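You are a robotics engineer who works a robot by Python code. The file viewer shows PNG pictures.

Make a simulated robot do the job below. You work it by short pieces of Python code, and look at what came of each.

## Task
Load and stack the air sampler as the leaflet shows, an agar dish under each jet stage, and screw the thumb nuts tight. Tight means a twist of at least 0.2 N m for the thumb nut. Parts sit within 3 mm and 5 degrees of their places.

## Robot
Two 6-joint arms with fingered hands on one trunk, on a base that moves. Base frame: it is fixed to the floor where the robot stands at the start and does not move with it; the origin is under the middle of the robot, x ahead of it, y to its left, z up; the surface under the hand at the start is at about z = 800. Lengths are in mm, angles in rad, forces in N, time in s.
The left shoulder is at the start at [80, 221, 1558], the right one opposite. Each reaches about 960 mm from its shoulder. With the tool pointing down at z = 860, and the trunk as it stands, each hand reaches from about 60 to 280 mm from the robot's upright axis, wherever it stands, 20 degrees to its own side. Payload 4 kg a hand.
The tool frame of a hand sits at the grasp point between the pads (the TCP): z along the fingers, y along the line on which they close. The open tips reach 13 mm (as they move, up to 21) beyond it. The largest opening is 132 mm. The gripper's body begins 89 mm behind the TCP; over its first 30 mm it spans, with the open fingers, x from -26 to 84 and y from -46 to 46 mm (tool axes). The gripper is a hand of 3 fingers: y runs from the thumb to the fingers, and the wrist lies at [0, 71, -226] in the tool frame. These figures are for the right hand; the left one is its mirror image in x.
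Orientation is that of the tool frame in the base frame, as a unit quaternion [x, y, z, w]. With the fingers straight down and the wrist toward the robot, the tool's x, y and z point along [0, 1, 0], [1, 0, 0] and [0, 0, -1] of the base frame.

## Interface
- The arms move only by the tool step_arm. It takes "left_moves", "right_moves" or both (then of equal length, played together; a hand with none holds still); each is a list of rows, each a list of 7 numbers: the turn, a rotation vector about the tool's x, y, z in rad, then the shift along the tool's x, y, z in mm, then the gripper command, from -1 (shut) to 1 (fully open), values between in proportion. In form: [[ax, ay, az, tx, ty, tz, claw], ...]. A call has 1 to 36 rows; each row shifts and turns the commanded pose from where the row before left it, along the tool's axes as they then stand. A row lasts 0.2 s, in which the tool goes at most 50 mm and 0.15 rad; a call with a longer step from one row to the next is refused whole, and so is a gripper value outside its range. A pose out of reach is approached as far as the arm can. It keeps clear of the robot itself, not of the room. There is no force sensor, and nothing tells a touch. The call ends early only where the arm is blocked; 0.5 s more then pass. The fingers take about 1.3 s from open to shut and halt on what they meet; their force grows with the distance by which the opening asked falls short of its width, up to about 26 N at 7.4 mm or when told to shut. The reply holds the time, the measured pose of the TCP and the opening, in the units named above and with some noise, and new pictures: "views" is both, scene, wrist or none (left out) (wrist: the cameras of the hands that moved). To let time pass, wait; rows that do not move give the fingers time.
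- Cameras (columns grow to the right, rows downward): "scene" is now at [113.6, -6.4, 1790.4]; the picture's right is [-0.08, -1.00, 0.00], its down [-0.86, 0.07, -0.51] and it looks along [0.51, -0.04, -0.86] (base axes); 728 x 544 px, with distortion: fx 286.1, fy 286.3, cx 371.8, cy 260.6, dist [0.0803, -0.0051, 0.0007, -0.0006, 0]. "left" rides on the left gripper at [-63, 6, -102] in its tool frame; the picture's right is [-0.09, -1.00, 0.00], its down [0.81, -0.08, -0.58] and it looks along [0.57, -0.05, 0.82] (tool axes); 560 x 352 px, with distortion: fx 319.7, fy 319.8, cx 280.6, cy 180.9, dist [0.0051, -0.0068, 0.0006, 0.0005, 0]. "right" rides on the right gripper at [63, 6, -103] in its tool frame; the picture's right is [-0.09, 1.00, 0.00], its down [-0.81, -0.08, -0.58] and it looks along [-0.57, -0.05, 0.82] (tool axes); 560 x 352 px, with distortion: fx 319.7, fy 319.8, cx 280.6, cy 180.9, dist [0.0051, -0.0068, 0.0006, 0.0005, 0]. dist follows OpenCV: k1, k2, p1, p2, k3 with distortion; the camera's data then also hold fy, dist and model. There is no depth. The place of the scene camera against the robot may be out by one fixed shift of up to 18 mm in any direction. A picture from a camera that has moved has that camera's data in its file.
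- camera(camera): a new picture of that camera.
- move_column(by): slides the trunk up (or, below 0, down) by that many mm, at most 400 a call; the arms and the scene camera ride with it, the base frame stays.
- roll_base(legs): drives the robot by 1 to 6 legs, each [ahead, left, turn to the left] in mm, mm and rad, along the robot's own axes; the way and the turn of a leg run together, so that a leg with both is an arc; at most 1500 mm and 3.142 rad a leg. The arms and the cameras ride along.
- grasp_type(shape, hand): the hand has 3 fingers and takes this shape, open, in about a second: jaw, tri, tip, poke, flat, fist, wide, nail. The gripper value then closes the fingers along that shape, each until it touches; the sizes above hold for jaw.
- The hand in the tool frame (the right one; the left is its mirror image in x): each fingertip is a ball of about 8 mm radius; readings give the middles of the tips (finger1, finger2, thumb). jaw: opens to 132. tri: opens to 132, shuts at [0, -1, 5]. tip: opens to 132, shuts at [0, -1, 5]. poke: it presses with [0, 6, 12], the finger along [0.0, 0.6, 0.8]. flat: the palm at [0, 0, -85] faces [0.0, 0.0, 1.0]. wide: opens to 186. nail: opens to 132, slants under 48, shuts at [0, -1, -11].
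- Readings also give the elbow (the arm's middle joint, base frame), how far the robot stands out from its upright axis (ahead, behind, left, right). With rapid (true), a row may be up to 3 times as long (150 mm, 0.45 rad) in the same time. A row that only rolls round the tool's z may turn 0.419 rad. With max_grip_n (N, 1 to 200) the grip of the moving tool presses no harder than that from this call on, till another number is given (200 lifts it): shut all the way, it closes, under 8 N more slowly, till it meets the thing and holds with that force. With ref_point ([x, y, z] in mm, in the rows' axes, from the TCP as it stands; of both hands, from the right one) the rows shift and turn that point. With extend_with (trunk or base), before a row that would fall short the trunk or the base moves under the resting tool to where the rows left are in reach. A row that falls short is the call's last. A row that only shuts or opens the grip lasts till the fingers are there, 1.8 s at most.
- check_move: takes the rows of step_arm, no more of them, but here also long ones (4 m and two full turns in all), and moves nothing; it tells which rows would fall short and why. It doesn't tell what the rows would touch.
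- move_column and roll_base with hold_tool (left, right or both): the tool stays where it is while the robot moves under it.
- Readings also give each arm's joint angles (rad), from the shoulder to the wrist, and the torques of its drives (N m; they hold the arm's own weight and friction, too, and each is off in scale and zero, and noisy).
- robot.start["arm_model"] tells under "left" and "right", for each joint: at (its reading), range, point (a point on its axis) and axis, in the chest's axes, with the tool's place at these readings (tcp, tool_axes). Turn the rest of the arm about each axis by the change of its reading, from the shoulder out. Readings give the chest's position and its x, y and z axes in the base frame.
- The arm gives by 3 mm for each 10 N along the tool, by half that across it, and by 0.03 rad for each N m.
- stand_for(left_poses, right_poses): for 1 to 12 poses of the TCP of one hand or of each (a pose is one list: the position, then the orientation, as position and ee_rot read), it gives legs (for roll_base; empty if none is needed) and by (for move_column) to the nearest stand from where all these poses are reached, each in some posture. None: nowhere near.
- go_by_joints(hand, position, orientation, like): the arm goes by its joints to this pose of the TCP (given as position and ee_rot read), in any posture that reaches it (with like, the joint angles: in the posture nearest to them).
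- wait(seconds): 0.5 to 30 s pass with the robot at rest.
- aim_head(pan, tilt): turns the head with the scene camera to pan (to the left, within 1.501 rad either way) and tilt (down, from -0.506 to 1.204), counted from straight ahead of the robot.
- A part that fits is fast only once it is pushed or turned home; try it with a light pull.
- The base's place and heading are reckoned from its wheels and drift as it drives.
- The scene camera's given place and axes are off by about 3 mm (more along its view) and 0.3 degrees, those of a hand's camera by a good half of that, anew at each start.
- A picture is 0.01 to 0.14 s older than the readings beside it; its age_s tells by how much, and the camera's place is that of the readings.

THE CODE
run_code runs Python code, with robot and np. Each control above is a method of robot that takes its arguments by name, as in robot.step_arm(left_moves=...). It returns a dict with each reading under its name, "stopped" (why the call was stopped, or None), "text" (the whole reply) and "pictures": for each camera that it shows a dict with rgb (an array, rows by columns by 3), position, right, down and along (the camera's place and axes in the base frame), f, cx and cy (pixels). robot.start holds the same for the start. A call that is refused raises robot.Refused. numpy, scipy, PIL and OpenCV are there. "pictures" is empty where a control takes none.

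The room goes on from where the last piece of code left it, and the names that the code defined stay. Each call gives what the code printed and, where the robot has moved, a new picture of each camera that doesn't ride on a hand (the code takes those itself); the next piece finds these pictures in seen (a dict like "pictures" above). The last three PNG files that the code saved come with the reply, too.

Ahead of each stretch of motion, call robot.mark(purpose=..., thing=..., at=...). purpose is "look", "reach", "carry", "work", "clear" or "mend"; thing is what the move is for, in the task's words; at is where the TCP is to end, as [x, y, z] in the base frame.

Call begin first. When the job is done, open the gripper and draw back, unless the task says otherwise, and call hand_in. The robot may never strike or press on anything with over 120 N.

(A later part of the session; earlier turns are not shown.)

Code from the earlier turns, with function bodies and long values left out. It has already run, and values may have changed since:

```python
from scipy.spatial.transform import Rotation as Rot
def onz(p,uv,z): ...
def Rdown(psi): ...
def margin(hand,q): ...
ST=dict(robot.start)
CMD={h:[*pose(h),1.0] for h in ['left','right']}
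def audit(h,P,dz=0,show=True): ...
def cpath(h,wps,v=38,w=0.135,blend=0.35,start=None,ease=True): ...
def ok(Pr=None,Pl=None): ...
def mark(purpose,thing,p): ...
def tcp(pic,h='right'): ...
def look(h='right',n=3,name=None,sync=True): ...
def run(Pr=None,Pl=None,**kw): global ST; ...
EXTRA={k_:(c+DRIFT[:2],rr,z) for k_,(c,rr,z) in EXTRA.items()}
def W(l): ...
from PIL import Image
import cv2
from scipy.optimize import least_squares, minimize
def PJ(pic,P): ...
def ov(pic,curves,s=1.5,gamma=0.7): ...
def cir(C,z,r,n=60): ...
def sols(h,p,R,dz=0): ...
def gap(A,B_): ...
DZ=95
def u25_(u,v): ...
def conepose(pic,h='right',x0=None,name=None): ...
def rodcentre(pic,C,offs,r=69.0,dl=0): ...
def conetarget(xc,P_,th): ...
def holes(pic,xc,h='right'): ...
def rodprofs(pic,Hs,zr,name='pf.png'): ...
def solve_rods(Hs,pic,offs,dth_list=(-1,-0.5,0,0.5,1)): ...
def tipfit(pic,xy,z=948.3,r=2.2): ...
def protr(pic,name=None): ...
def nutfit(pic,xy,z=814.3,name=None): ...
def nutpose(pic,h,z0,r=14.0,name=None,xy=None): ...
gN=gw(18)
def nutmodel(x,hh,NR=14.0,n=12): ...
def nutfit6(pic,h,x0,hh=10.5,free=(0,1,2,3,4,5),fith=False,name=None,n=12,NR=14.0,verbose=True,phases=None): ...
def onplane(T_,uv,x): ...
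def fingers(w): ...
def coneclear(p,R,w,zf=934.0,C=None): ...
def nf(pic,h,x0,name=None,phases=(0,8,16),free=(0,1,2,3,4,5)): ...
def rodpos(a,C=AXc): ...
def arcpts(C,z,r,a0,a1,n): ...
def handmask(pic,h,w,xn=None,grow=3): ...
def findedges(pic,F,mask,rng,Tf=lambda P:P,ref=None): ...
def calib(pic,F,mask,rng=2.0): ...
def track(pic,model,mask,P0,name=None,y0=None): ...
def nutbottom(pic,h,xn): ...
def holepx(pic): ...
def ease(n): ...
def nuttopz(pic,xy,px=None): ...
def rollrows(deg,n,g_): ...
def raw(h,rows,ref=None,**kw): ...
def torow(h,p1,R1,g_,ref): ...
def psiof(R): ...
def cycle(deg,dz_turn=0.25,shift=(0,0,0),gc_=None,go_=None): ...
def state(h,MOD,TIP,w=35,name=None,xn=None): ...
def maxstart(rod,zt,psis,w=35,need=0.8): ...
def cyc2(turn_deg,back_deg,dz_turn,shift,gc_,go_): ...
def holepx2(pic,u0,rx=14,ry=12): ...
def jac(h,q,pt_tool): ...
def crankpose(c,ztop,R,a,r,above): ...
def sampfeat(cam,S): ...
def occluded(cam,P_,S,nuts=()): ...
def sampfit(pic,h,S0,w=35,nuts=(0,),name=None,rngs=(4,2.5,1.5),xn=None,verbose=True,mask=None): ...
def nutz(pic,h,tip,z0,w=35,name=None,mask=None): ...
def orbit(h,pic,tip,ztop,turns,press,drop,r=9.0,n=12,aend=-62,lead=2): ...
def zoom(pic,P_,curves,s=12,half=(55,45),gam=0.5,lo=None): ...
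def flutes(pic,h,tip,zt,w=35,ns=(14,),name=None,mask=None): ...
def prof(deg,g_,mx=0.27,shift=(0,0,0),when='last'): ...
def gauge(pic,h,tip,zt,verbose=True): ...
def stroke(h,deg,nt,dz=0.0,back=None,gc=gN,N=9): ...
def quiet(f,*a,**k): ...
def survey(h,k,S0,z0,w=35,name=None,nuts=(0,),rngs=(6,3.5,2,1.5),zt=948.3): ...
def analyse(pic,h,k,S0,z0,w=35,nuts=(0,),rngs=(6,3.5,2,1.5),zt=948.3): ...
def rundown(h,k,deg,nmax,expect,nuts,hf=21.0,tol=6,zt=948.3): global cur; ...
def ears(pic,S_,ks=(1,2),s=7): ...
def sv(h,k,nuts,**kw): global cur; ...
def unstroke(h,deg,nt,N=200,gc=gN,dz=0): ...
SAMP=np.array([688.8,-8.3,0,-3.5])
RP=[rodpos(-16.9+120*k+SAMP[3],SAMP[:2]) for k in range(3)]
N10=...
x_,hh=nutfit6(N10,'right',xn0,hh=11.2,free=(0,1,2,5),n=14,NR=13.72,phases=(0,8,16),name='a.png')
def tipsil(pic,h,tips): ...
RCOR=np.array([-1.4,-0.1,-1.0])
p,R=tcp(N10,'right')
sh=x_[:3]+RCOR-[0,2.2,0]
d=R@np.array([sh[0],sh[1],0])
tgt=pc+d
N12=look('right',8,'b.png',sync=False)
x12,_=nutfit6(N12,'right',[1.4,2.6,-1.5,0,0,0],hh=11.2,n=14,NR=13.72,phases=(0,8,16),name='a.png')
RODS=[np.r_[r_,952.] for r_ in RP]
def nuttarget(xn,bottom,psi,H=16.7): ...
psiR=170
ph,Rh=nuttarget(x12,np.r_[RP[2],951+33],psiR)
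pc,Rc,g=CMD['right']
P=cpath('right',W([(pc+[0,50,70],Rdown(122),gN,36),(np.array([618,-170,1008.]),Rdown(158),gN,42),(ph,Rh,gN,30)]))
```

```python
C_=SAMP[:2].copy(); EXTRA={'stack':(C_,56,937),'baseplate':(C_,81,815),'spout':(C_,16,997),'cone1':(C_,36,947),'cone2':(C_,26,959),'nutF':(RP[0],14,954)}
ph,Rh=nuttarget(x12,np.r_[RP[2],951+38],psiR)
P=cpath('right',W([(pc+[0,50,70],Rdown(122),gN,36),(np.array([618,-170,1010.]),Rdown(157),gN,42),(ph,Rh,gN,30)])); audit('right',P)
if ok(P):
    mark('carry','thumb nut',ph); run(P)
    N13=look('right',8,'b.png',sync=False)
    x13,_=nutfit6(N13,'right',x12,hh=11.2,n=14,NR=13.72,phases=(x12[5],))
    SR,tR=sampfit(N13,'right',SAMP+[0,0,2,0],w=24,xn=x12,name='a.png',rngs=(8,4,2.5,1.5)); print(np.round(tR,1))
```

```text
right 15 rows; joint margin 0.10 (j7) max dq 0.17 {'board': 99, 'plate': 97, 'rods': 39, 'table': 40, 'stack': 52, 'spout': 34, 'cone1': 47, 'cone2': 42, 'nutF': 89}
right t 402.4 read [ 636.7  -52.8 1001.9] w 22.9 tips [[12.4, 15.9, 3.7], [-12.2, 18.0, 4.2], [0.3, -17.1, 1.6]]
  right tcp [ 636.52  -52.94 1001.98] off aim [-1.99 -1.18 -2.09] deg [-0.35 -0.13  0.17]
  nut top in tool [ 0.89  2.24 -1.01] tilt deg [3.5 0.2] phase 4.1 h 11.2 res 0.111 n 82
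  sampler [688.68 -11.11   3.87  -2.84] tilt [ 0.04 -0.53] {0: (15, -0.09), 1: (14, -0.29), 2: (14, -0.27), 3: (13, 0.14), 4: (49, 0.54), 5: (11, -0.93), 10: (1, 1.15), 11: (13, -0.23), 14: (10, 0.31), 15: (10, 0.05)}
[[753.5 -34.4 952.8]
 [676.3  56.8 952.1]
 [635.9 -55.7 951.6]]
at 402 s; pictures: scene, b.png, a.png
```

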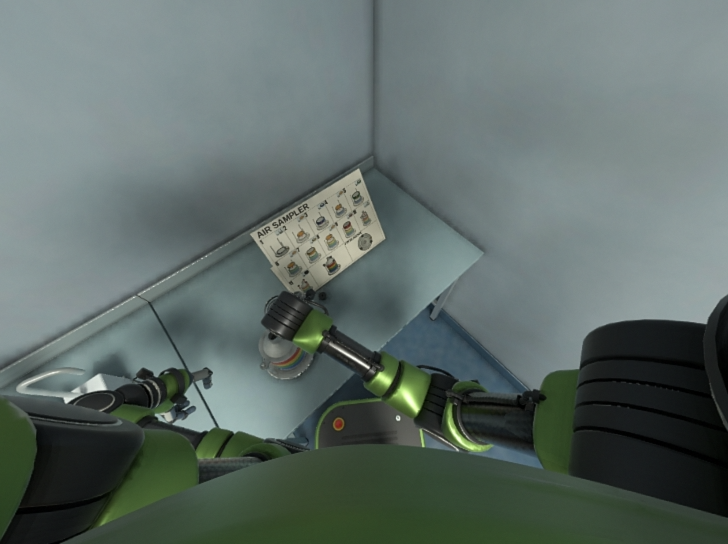

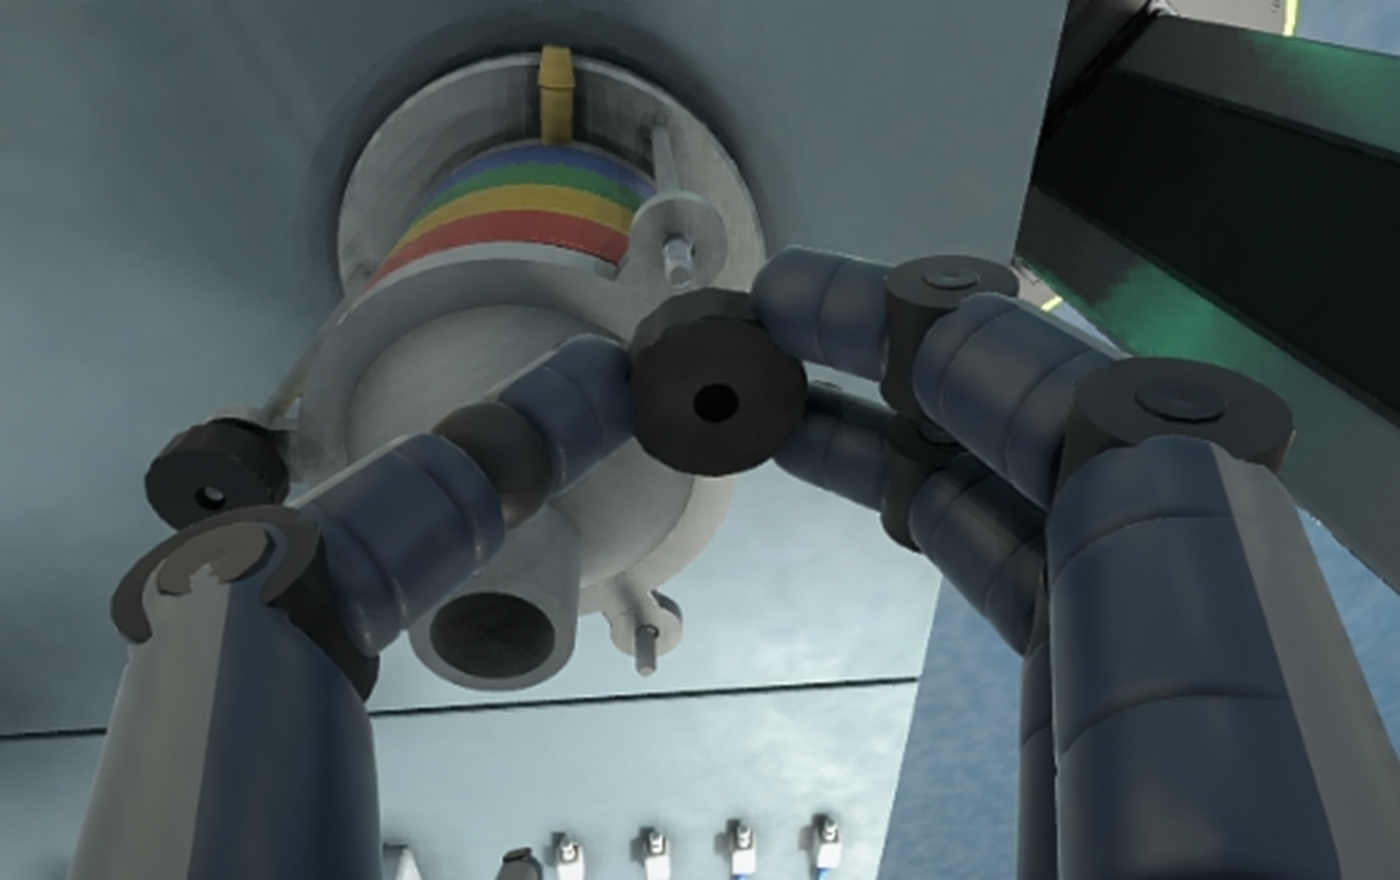

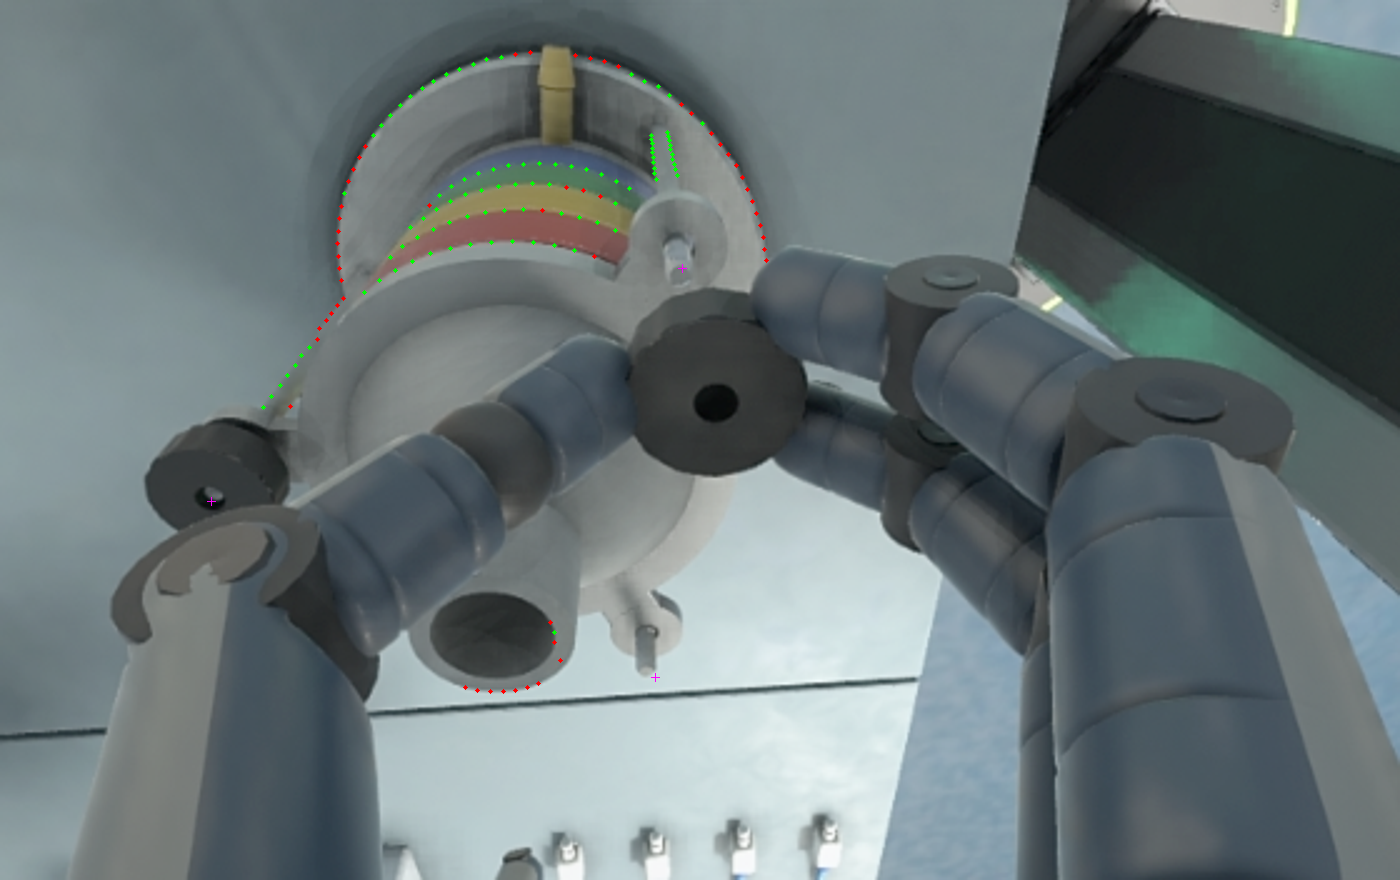

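```python
COL={0:(0.15,-0.75,0.64),1:(-0.85,-0.4,0.2),2:(0.1,0.98,-0.1),3:(0.0,-0.7,-0.7),4:(-.577,-.577,-.577),5:(.577,.577,.577)}
def sampfit(pic,h,S0,w=35,nuts=(0,),name=None,rngs=(4,2.5,1.5),xn=None,verbose=True,mask=None,pts=(),sz=1.5,spout=True):
    cam=np.array(pic['position'],float); S=np.array(S0,float); mask=handmask(pic,h,w,xn,grow=5) if mask is None else mask
    F=[f for f in sampfeat(cam,S) if not occluded(cam,f[0],S,nuts) and (spout or f[3]!=5)]; P0=np.r_[S[:2],934+S[2]]; y=np.zeros(6)
    Fs=[f for f in F if f[3] in COL]; Fr=[f for f in F if f[3] not in COL]; ref=[np.array(COL[f[3]]) for f in Fs]
    T=lambda P_,y:(P_-P0)@Rot.from_rotvec(np.radians(y[3:])).as_matrix().T+P0+y[:3]
    TP=np.array([np.r_[rodpos(-16.9+120*k+S[3],S[:2]),948.3+S[2]] for k in range(3)])
    for rng in rngs:
        E1=findedges(pic,Fs,mask,rng,lambda P_:T(P_,y),ref); E2=findedges(pic,Fr,mask,min(rng,3.5),lambda P_:T(P_,y)) if Fr else []
        FF=[Fs[e[0]] for e in E1]+[Fr[e[0]] for e in E2]; E=E1+E2
        Pp=np.array([f[0] for f in FF]); Uo=np.array([e[1] for e in E]); Nn=np.array([e[2] for e in E]); ids=np.array([f[3] for f in FF]); n=len(E)
        res=lambda y: np.r_[((PJ(pic,T(Pp,y))-Uo)*Nn).sum(1)/0.5,(y[2]+S[2]-DZ[h])/sz,y[3:5]/0.3,np.ravel([(PJ(pic,T(TP[k:k+1],y))[0]-u_)/0.15 for k,u_ in pts])]
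        r=least_squares(res,y,loss='soft_l1',f_scale=0.7); y=r.x
    tips=list(T(TP,y)); S1=S+y[[0,1,2,5]]
    if verbose: print('  sampler',np.round(S1,2),'tilt',np.round(y[3:5],2),{int(i):(int((ids==i).sum()),round(float(np.median(r.fun[:n][ids==i])*0.5),2)) for i in np.unique(ids)},np.round(r.fun[n+3:]*0.15,2))
    if name:
        im2=ov(pic,[],2.5,0.7)
        for e,r_ in zip(E,r.fun): cv2.circle(im2,tuple(np.round((e[1]+0.5)*2.5-0.5).astype(int)),2,(0,255,0) if abs(r_)<1 else (255,0,0),-1)
        for t_ in tips: cv2.drawMarker(im2,tuple(np.round((PJ(pic,[t_])[0]+0.5)*2.5-0.5).astype(int)),(255,0,255),cv2.MARKER_CROSS,9)
        Image.fromarray(im2).save(name)
    return S1,tips
DZ={'left':0.0,'right':1.0}
SR,tR=sampfit(N13,'right',[688.7,-9,0.5,-3.3],w=24,xn=x12,name='a.png',rngs=(8,4,2.5,1.5)); print(np.round(tR,1))
Image.fromarray(np.hstack([zoom(N13,t_-[0,0,5],[(cir(t_,t_[2],2.2,12),(0,255,0)),(cir(t_,t_[2]-14.3,10.7,24),(255,0,0))],s=10,half=(28,28),lo=(0.15,0.85)) for t_ in tR])).save('b.png')
```

```text
sampler [688.87 -11.14   3.96  -2.78] tilt [ 0.07 -0.38] {0: (15, -0.07), 1: (14, -0.33), 2: (13, -0.22), 3: (13, 0.1), 4: (48, 0.4), 5: (9, -0.64), 11: (13, -0.19), 14: (10, 0.34), 15: (10, 0.1)} []
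[[753.7 -34.4 952.7]
 [676.4  56.7 952.3]
 [636.2 -55.8 951.9]]
at 402 s; pictures: a.png, b.png
```

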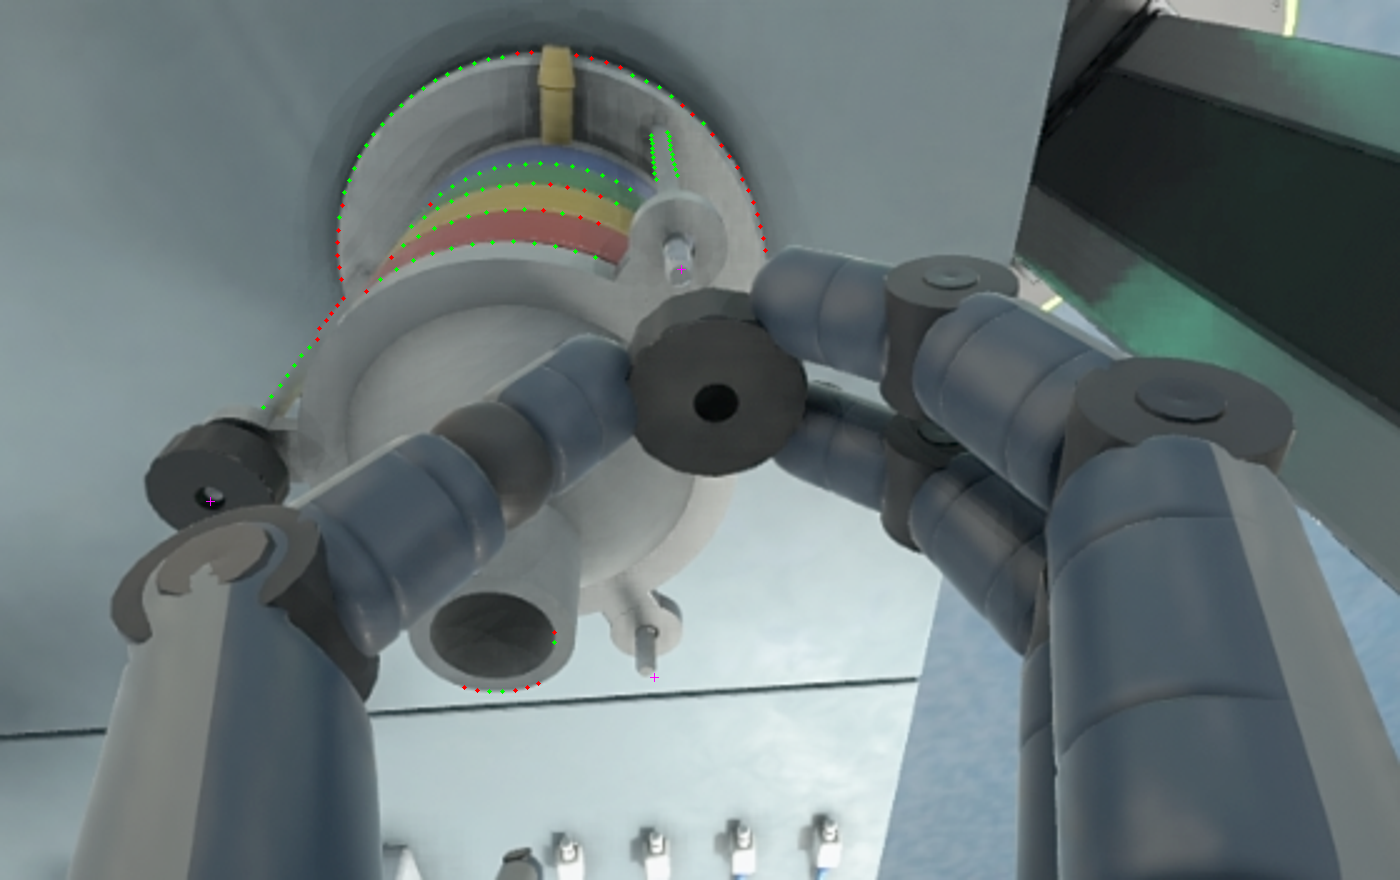

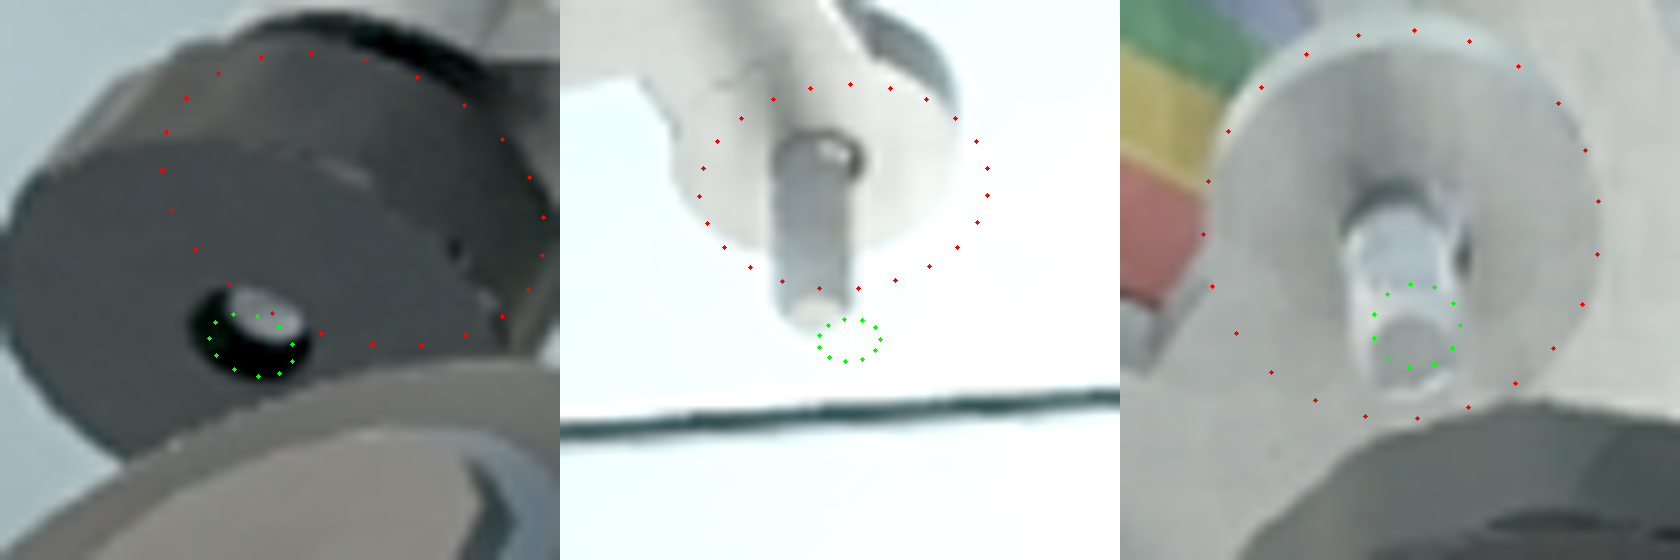

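```python
def unzoom(pic,P_,XY,s=10,half=(28,28)):
    u=PJ(pic,[P_])[0]; return np.array([int(u[0]-half[0]),int(u[1]-half[1])])+(np.array(XY)+0.5)/s-0.5
pts=[(k,unzoom(N13,tR[k]-[0,0,5],XY)) for k,XY in enumerate([(268,309),(258,315),(290,355)])]; print(pts)
def ptfit(pic,pts,S0):
    f=lambda S: np.ravel([PJ(pic,[np.r_[rodpos(-16.9+120*k+S[3],S[:2]),948.3+S[2]]])[0]-u_ for k,u_ in pts])
    r=least_squares(f,np.array(S0,float)); print('  points only',np.round(r.x,2),np.round(r.fun,2)); return r.x
S0=ptfit(N13,pts,SR)
SR2,tR2=sampfit(N13,'right',S0,w=24,xn=x12,name='a.png',rngs=(3,2,1.5),pts=pts); print(np.round(tR2,2))
Image.fromarray(np.hstack([zoom(N13,t_-[0,0,5],[(cir(t_,t_[2],2.0,12),(0,255,0)),(cir(t_,t_[2]-14.3,10.7,24),(255,0,0))],s=10,half=(28,28),lo=(0.15,0.85)) for t_ in tR2])).save('b.png')
```

```text
[(0, array([ 85.35, 196.45])), (1, array([258.35, 268.05])), (2, array([271.55, 110.05]))]
  points only [690.53  -9.46  -0.35  -3.85] [ 0.35 -0.03 -0.3   0.5  -0.1  -0.34]
  sampler [690.   -10.03  -0.51  -3.62] tilt [-0.32 -0.24] {0: (15, 0.18), 1: (14, -0.19), 2: (13, -0.09), 3: (13, 0.02), 4: (49, 0.01), 5: (16, 0.06), 11: (15, -0.06), 14: (10, 0.1), 15: (10, 0.13)} [ 0.7  -0.29  0.61 -0.91  0.25 -1.92]
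[[754.57 -34.13 948.19]
 [678.58  58.1  947.36]
 [636.69 -53.83 947.82]]
at 402 s; pictures: a.png, b.png
```

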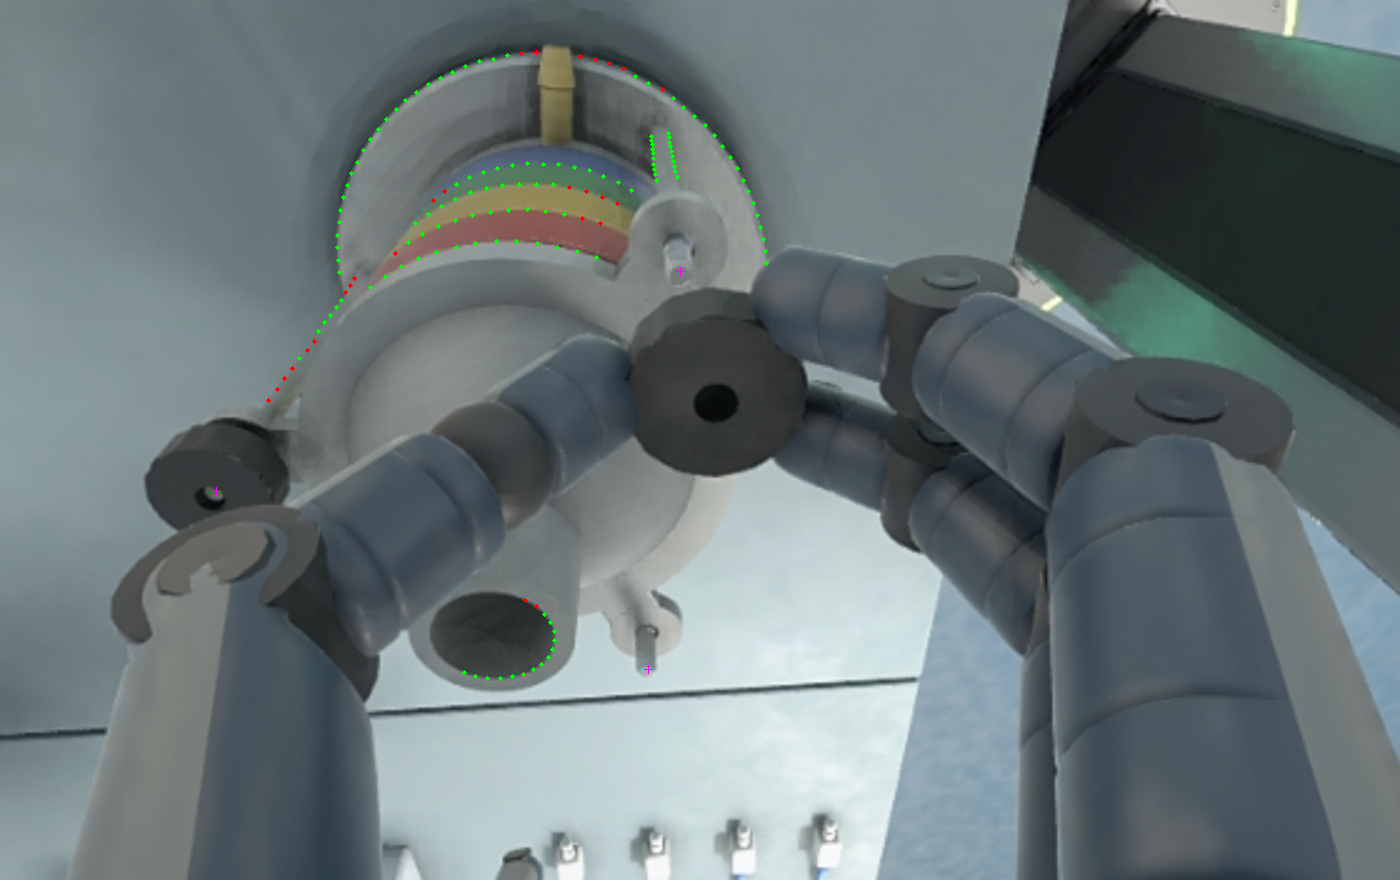

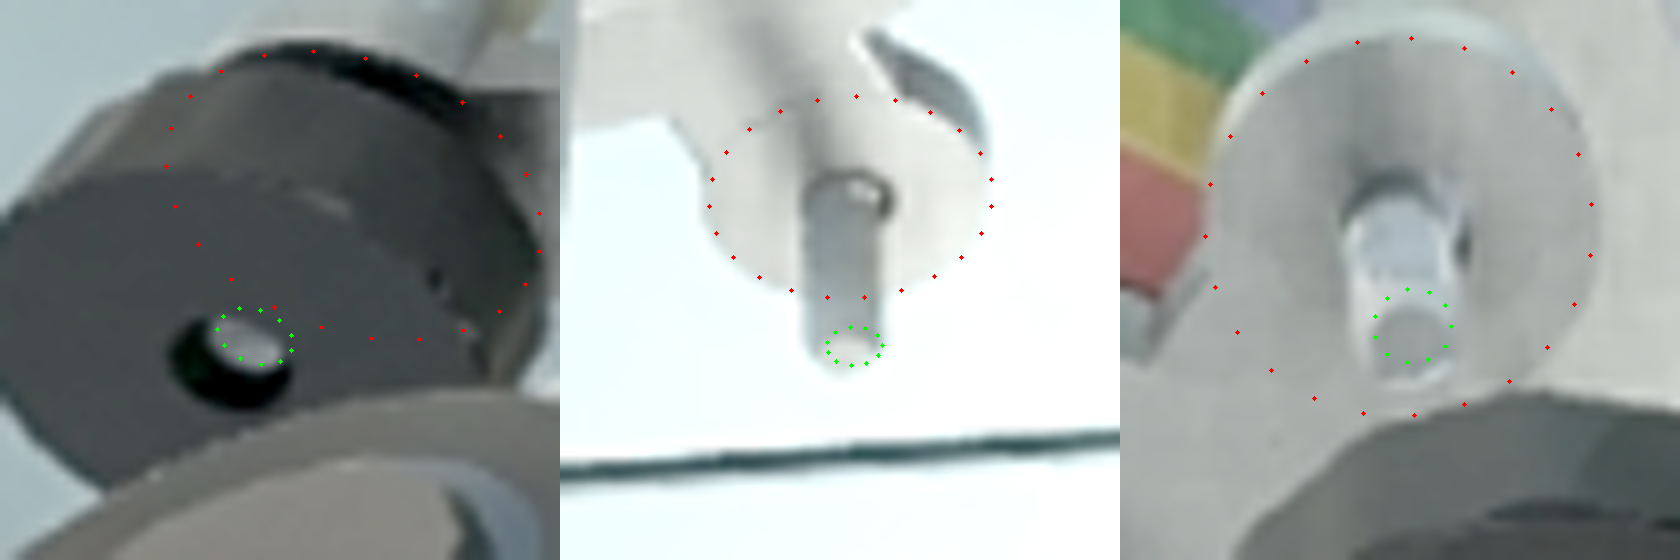

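```python
print([nuttopz(N13,tR2[k],u_) for k,u_ in pts])
def mkmodel(pic,h,S_,tips,k,w,xn,nuts):
    cam=np.array(pic['position'],float); mask=handmask(pic,h,w,xn,grow=4); T=tips[k]
    F=[f[:3] for f in sampfeat(cam,S_) if not occluded(cam,f[0],S_,nuts)]
    a=np.degrees(np.arctan2(*(T[:2]-S_[:2])[::-1])); ac=np.degrees(np.arctan2(*(cam[:2]-S_[:2])[::-1]))
    F+=arcpts(T,T[2]-14.3-5,10.7,a-75,a+75,24)
    F+=[f for f in arcpts(S_,934+S_[2],55,ac-170,ac+170,70) if not occluded(cam,f[0]+f[2],S_,nuts) and min(np.hypot(*(f[0][:2]-t_[:2])) for t_ in tips)>22]
    return calib(pic,F,mask,2.0)
TIPR=np.r_[onz(N13,pts[2][1][None],949.6)[0][:2],949.6]; print(TIPR,tR2[2])
MODR=mkmodel(N13,'right',SR2,tR2,2,24,x12,(0,)); print(len(MODR[0]))
xm=0.5*(x12+x13); xm[5]=x13[5]
def aimnut(pic,h,xn,tip,above,psi):
    "the pose to command so that the nut's underside stands `above` over the tip, judged in this picture"
    p,R=tcp(pic,h); pt,Rt=nuttarget(xn,tip+[0,0,above],psi); pc,Rc,g=CMD[h]
    Rm=Rot.from_rotvec([xn[3],xn[4],0]).as_matrix(); b=p+R@(xn[:3]+16.7*Rm[:,2])
    print('  nut underside - tip',np.round(b-tip,2),'axis lean deg',np.round(np.degrees((R@Rm[:,2])[:2]),1))
    return pc+(pt-p),Rt@R.T@Rc
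pa,Ra=aimnut(N13,'right',xm,TIPR,3.0,psiR); pc,Rc,g=CMD['right']
P=cpath('right',W([(0.5*(pa+pc)*[0,0,1]+pa*[1,1,0],Ra,gN,14),(pa,Ra,gN,9)]))
if ok(P):
    mark('carry','thumb nut',pa); run(P); print(ST['right_joint torques'])
    N14=look('right',8,'b.png',sync=False)
    x14,_=nutfit6(N14,'right',xm,hh=11.2,n=14,NR=13.72,phases=(x13[5],))
    tip=track(N14,MODR,handmask(N14,'right',24,x14),TIPR,'a.png'); aimnut(N14,'right',x14,tip,0,psiR)
```

```text
[(948.6580279064934, -0.20730321714512698), (948.1782039023732, -0.45094736083884585), (950.4328103891064, -0.2625203767083002)]
[637.   -53.55 949.6 ] [636.69 -53.83 947.82]
195
  nut underside - tip [-3.19 -0.13 37.1 ] axis lean deg [-0.5 -0.8]
right t 403.9 read [640.5 -51.4 969.6] w 22.9 tips [[12.4, 15.9, 3.7], [-12.2, 18.0, 4.2], [0.3, -17.1, 1.6]]
[-0.99, 12.2, 1.73, 9.64, -0.13, 0.7, 0.17]
  right tcp [640.13 -52.15 968.63] off aim [-1.45 -0.29 -1.38] deg [-0.07 -0.21 -0.03]
  nut top in tool [ 1.04  2.24 -1.24] tilt deg [ 2.9 -0. ] phase 5.0 h 11.2 res 0.14 n 80
  track [ 0.38 -0.02 -1.17 -0.04  0.06 -0.02] n 180 res px 0.13 -> [637.38 -53.57 948.43]
  nut underside - tip [0.14 0.81 4.9 ] axis lean deg [-1.1  0.1]
at 404 s; pictures: scene, b.png, a.png
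```

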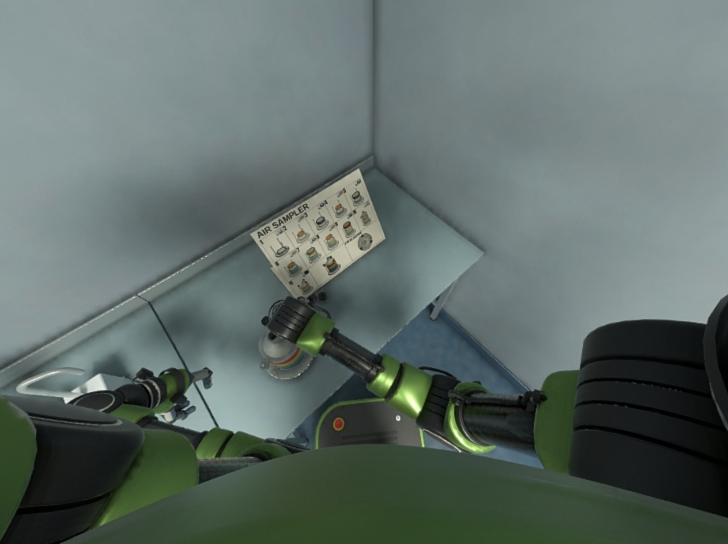

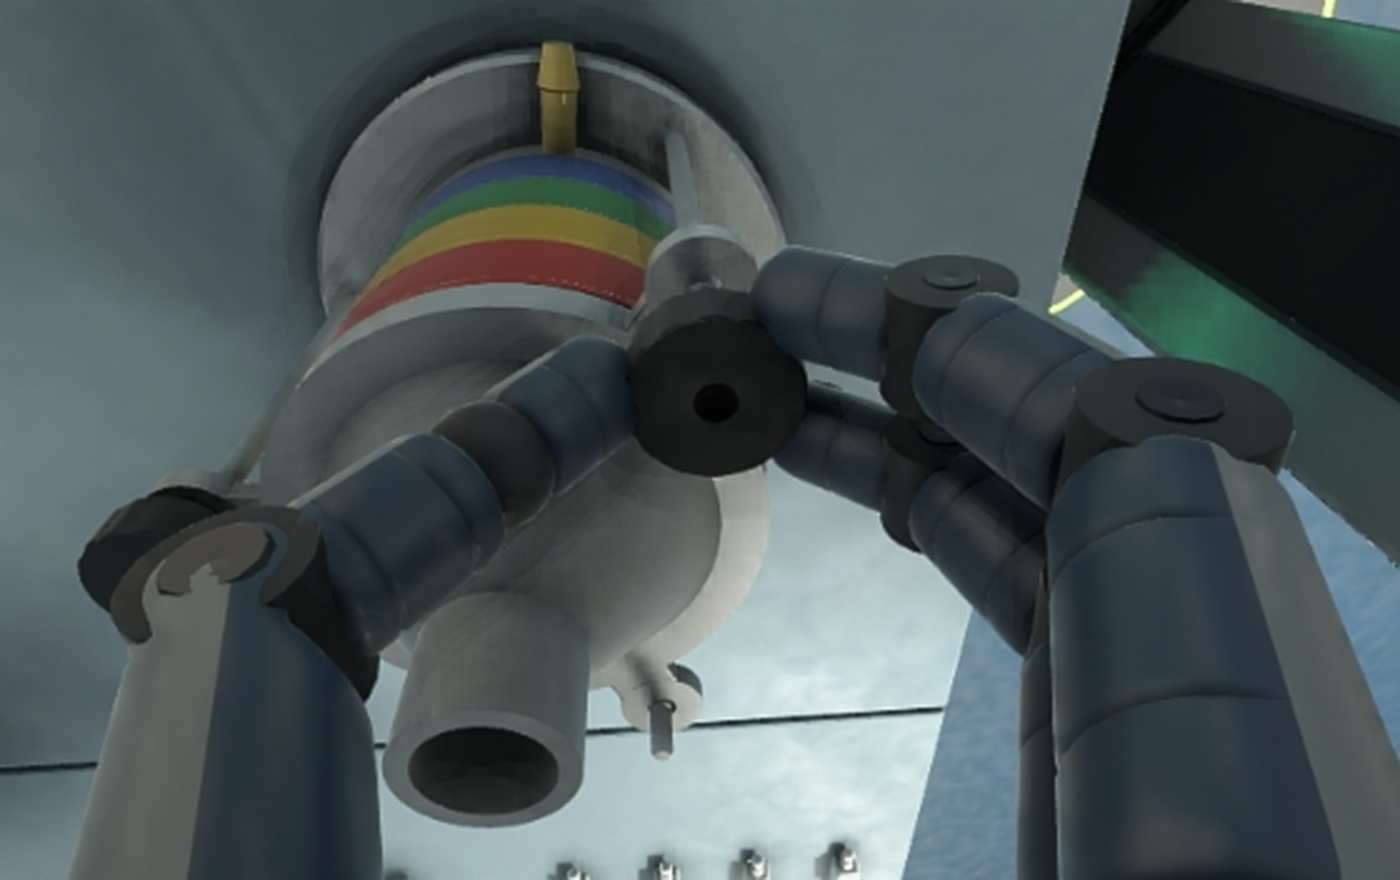

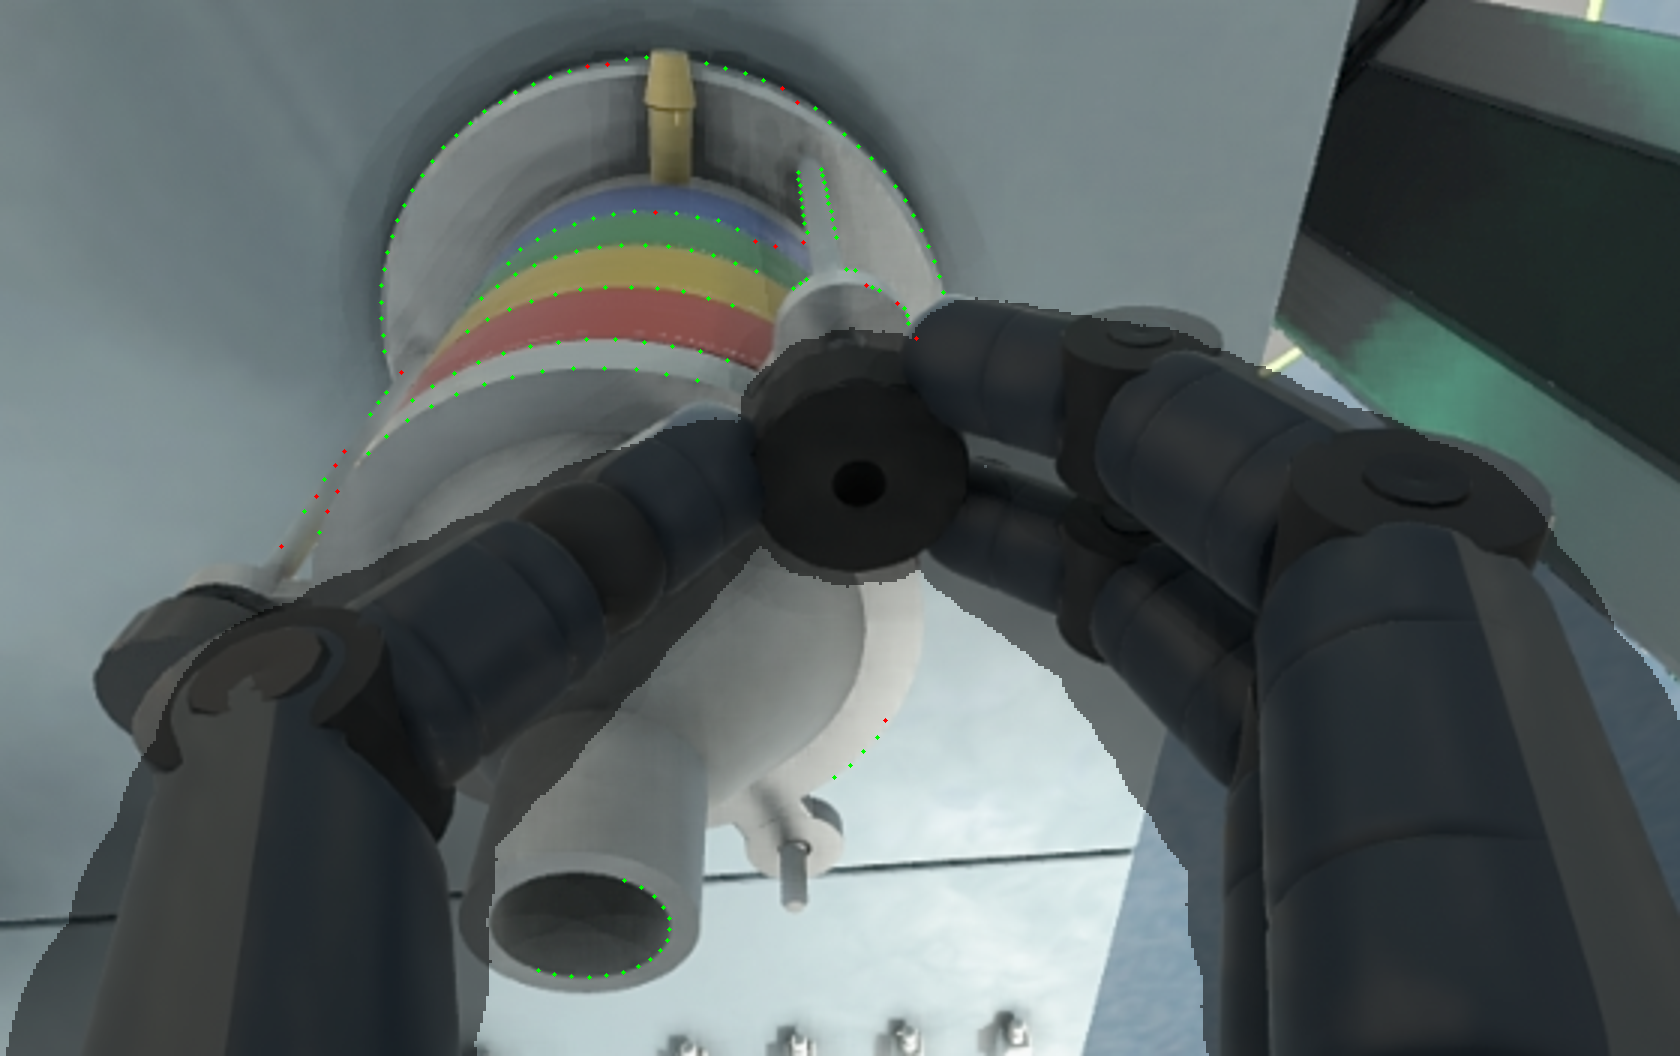

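```python
xm=0.5*(x14+x13); xm[5]=x14[5]
pa,Ra=aimnut(N14,'right',xm,tip,-4.0,psiR); pc,Rc,g=CMD['right']; Ra=Rc if Rot.from_matrix(Ra@Rc.T).magnitude()<0.008 else Ra
print(pa-pc,np.degrees(Rot.from_matrix(Ra@Rc.T).as_rotvec()))
P=[(np.r_[pa[:2],pc[2]+(pa[2]-pc[2])*f],Ra,gN) for f in (0.15,0.4,0.6,0.8,1.0)]
mark('carry','thumb nut',pa); run(P); print(ST['right_joint torques'])
N15=look('right',8,'b.png',sync=False)
x15,_=nutfit6(N15,'right',xm,hh=11.2,n=14,NR=13.72,phases=(x14[5],))
tip=track(N15,MODR,handmask(N15,'right',24,x15),TIPR); _=aimnut(N15,'right',x15,tip,0,psiR)
```

```text
nut underside - tip [0.23 0.84 4.78] axis lean deg [-0.8 -0. ]
[-0.45 -0.84 -8.74] [ 0.02 -0.82  0.18]
right t 405.6 read [639.8 -52.6 960.6] w 22.9 tips [[11.3, 17.0, 3.9], [-12.2, 18.0, 4.2], [0.3, -17.1, 1.6]]
[-1.21, 13.2, 1.98, 9.95, -0.3, 0.81, 0.21]
  right tcp [640.57 -52.06 959.8 ] off aim [-0.56  0.64 -1.46] deg [-0.   -0.34 -0.06]
  nut top in tool [ 1.    2.28 -1.17] tilt deg [ 3.5 -0.1] phase 4.1 h 11.2 res 0.132 n 67
  track [ 0.56  1.19 -0.67 -0.13  0.01  0.11] n 172 res px 0.14 -> [637.56 -52.36 948.93]
  nut underside - tip [ 0.8  -0.24 -4.54] axis lean deg [0.5 0.2]
at 406 s; pictures: scene, b.png
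```

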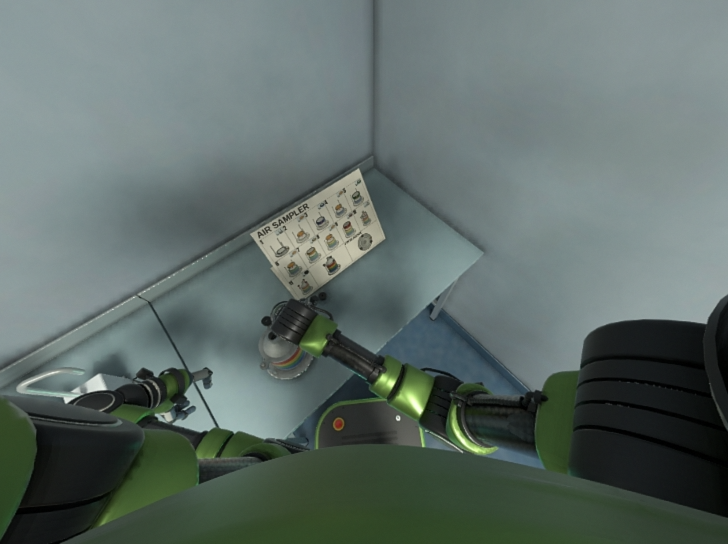

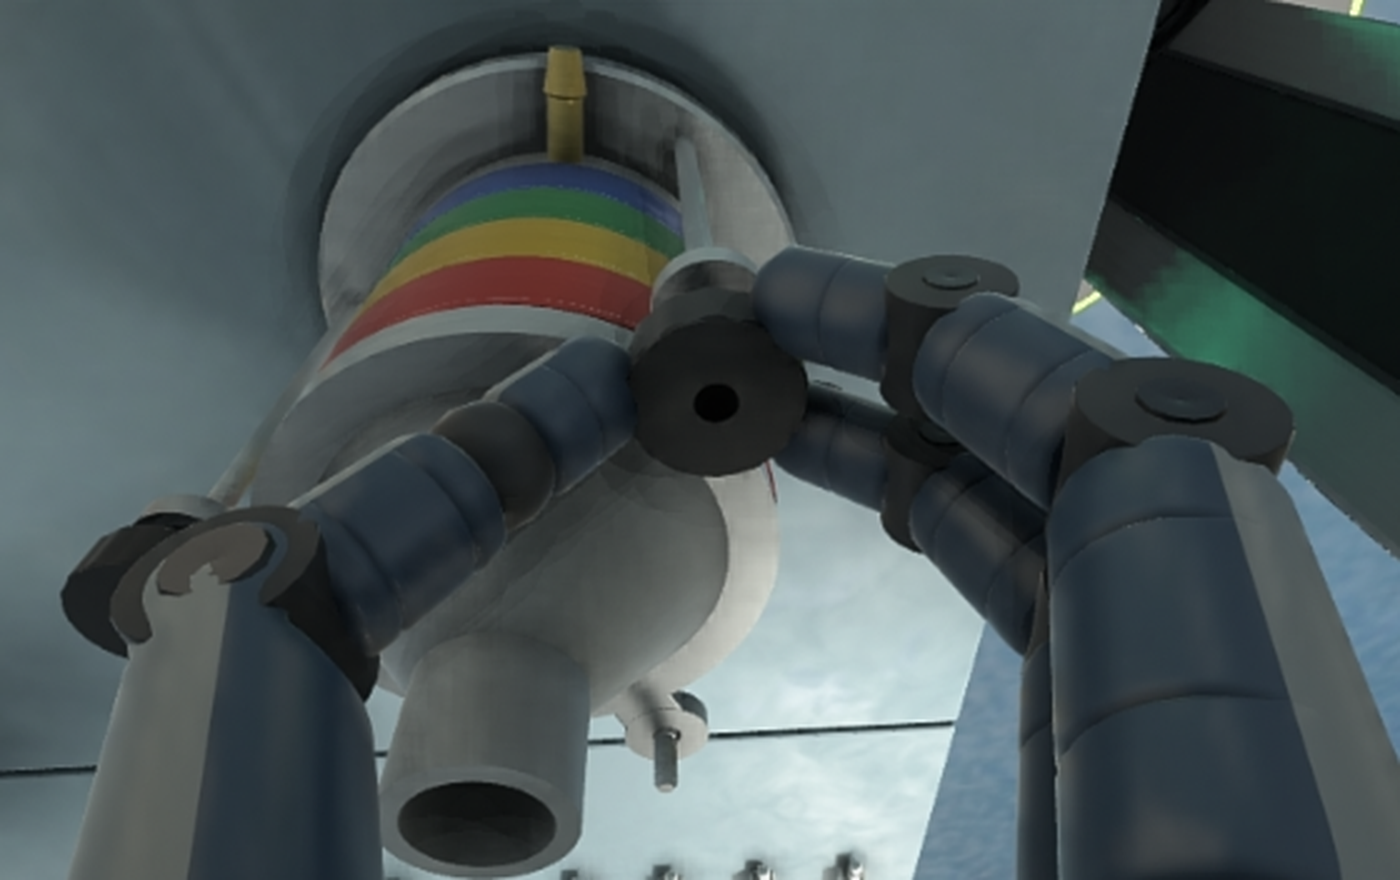

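```python
pc,Rc,g=CMD['right']; pa=pc+[-0.5,0.1,-7.2]
P=[(np.r_[pa[:2],pc[2]+(pa[2]-pc[2])*f],Rc,gN) for f in (0.35,0.7,1.0)]
mark('work','thumb nut',pa); run(P); print(ST['right_joint torques'])
N16=look('right',8,'b.png',sync=False)
x16,_=nutfit6(N16,'right',x15,hh=11.2,n=14,NR=13.72,phases=(x15[5],))
tip=track(N16,MODR,handmask(N16,'right',24,x16),TIPR); _=aimnut(N16,'right',x16,tip,0,psiR)
```

```text
right t 406.5 read [638.8 -52.  955.4] w 22.9 tips [[11.3, 17.0, 3.9], [-12.2, 18.0, 4.2], [0.3, -17.1, 1.6]]
[-0.97, 12.48, 1.63, 10.01, -0.19, 0.78, 0.24]
  right tcp [640.9  -51.9  955.93] off aim [0.27 0.7  1.87] deg [ 0.04 -0.29 -0.09]
  nut top in tool [ 1.52  2.34 -2.01] tilt deg [3.1 0.6] phase 3.8 h 11.2 res 0.138 n 56
  track [ 1.31  1.25  0.99 -0.08  0.14  0.03] n 161 res px 0.17 -> [638.3  -52.3  950.59]
  nut underside - tip [ 0.09 -0.82 -9.22] axis lean deg [-0.2 -0.3]
at 406 s; pictures: scene, b.png
```

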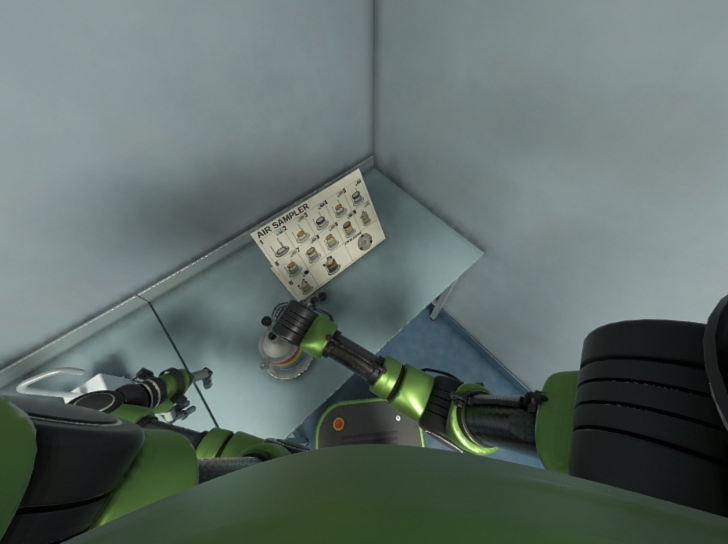

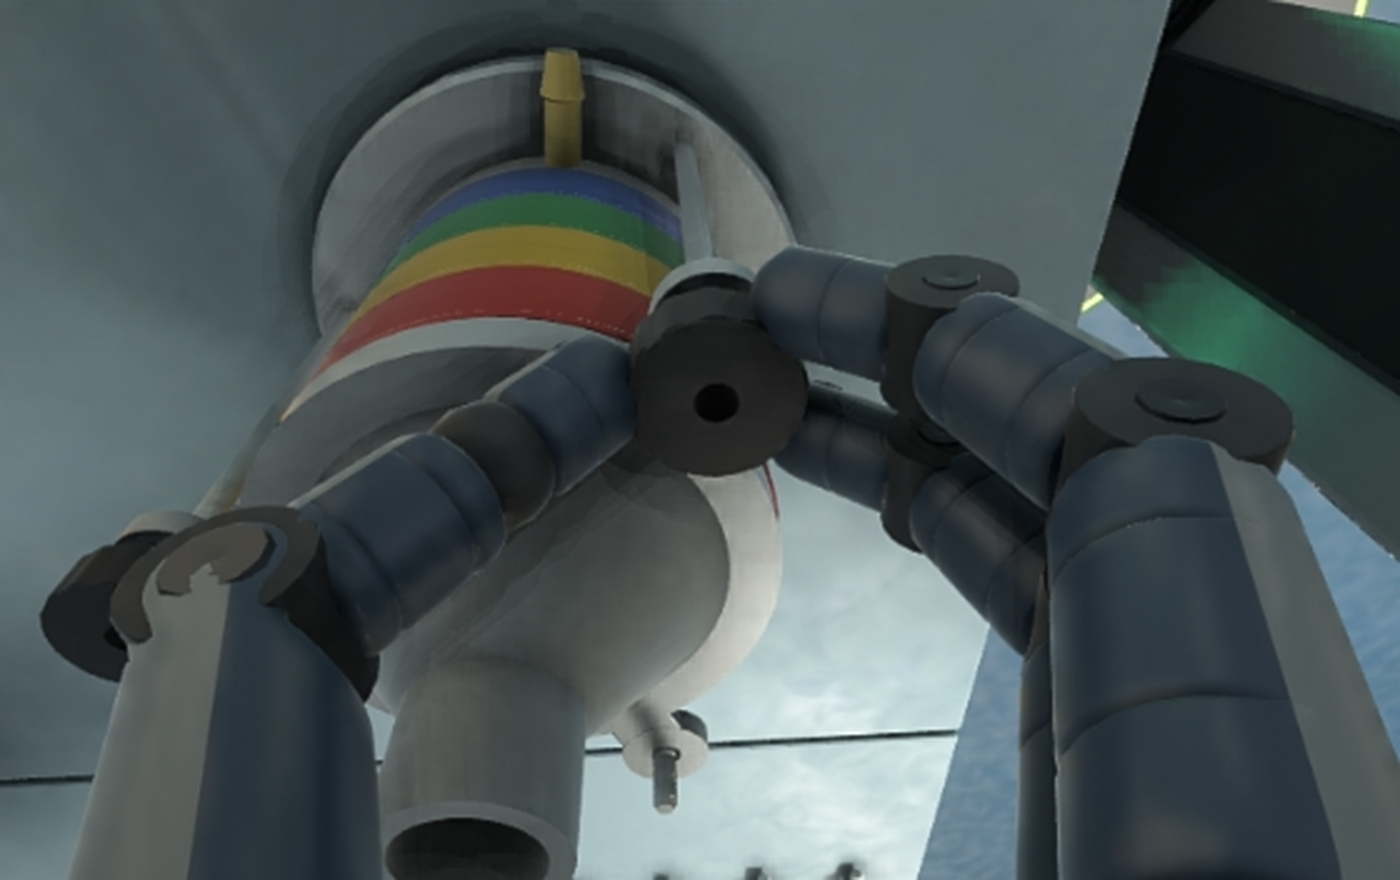

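```python
pc,Rc,g=CMD['right']; pa=pc+[0,0.3,-2.6]
P=[(np.r_[pa[:2],pc[2]+(pa[2]-pc[2])*f],Rc,gN) for f in (0.6,1.0)]
run(P); print(ST['right_joint torques'])
N17=look('right',8,None,sync=False)
x17,_=nutfit6(N17,'right',x15,hh=11.2,n=14,NR=13.72,phases=(x15[5],),name='a.png')
tip=track(N17,MODR,handmask(N17,'right',24,x17),TIPR); _=aimnut(N17,'right',x17,tip,0,psiR); _=aimnut(N17,'right',x15,tip,0,psiR)
```

```text
right t 407.2 read [639.3 -51.6 953.1] w 23.2 tips [[11.3, 17.0, 3.9], [-12.2, 18.0, 4.2], [-0.3, -16.1, 1.6]]
[-0.94, 11.14, 1.91, 9.14, 0.01, 0.74, 0.22]
  right tcp [640.83 -52.21 952.28] off aim [0.2  0.1  0.82] deg [-0.02 -0.35 -0.11]
  nut top in tool [ 1.07  2.49 -1.76] tilt deg [2.7 0.7] phase 3.4 h 11.2 res 0.12 n 52
  track [ 1.53  0.81 -0.98 -0.17  0.16  0.02] n 161 res px 0.2 -> [638.52 -52.74 948.62]
  nut underside - tip [ -0.37  -0.26 -11.15] axis lean deg [-0.5 -0.5]
  nut underside - tip [  0.09  -0.   -11.75] axis lean deg [0.5 0.2]
at 407 s; pictures: scene, a.png
```

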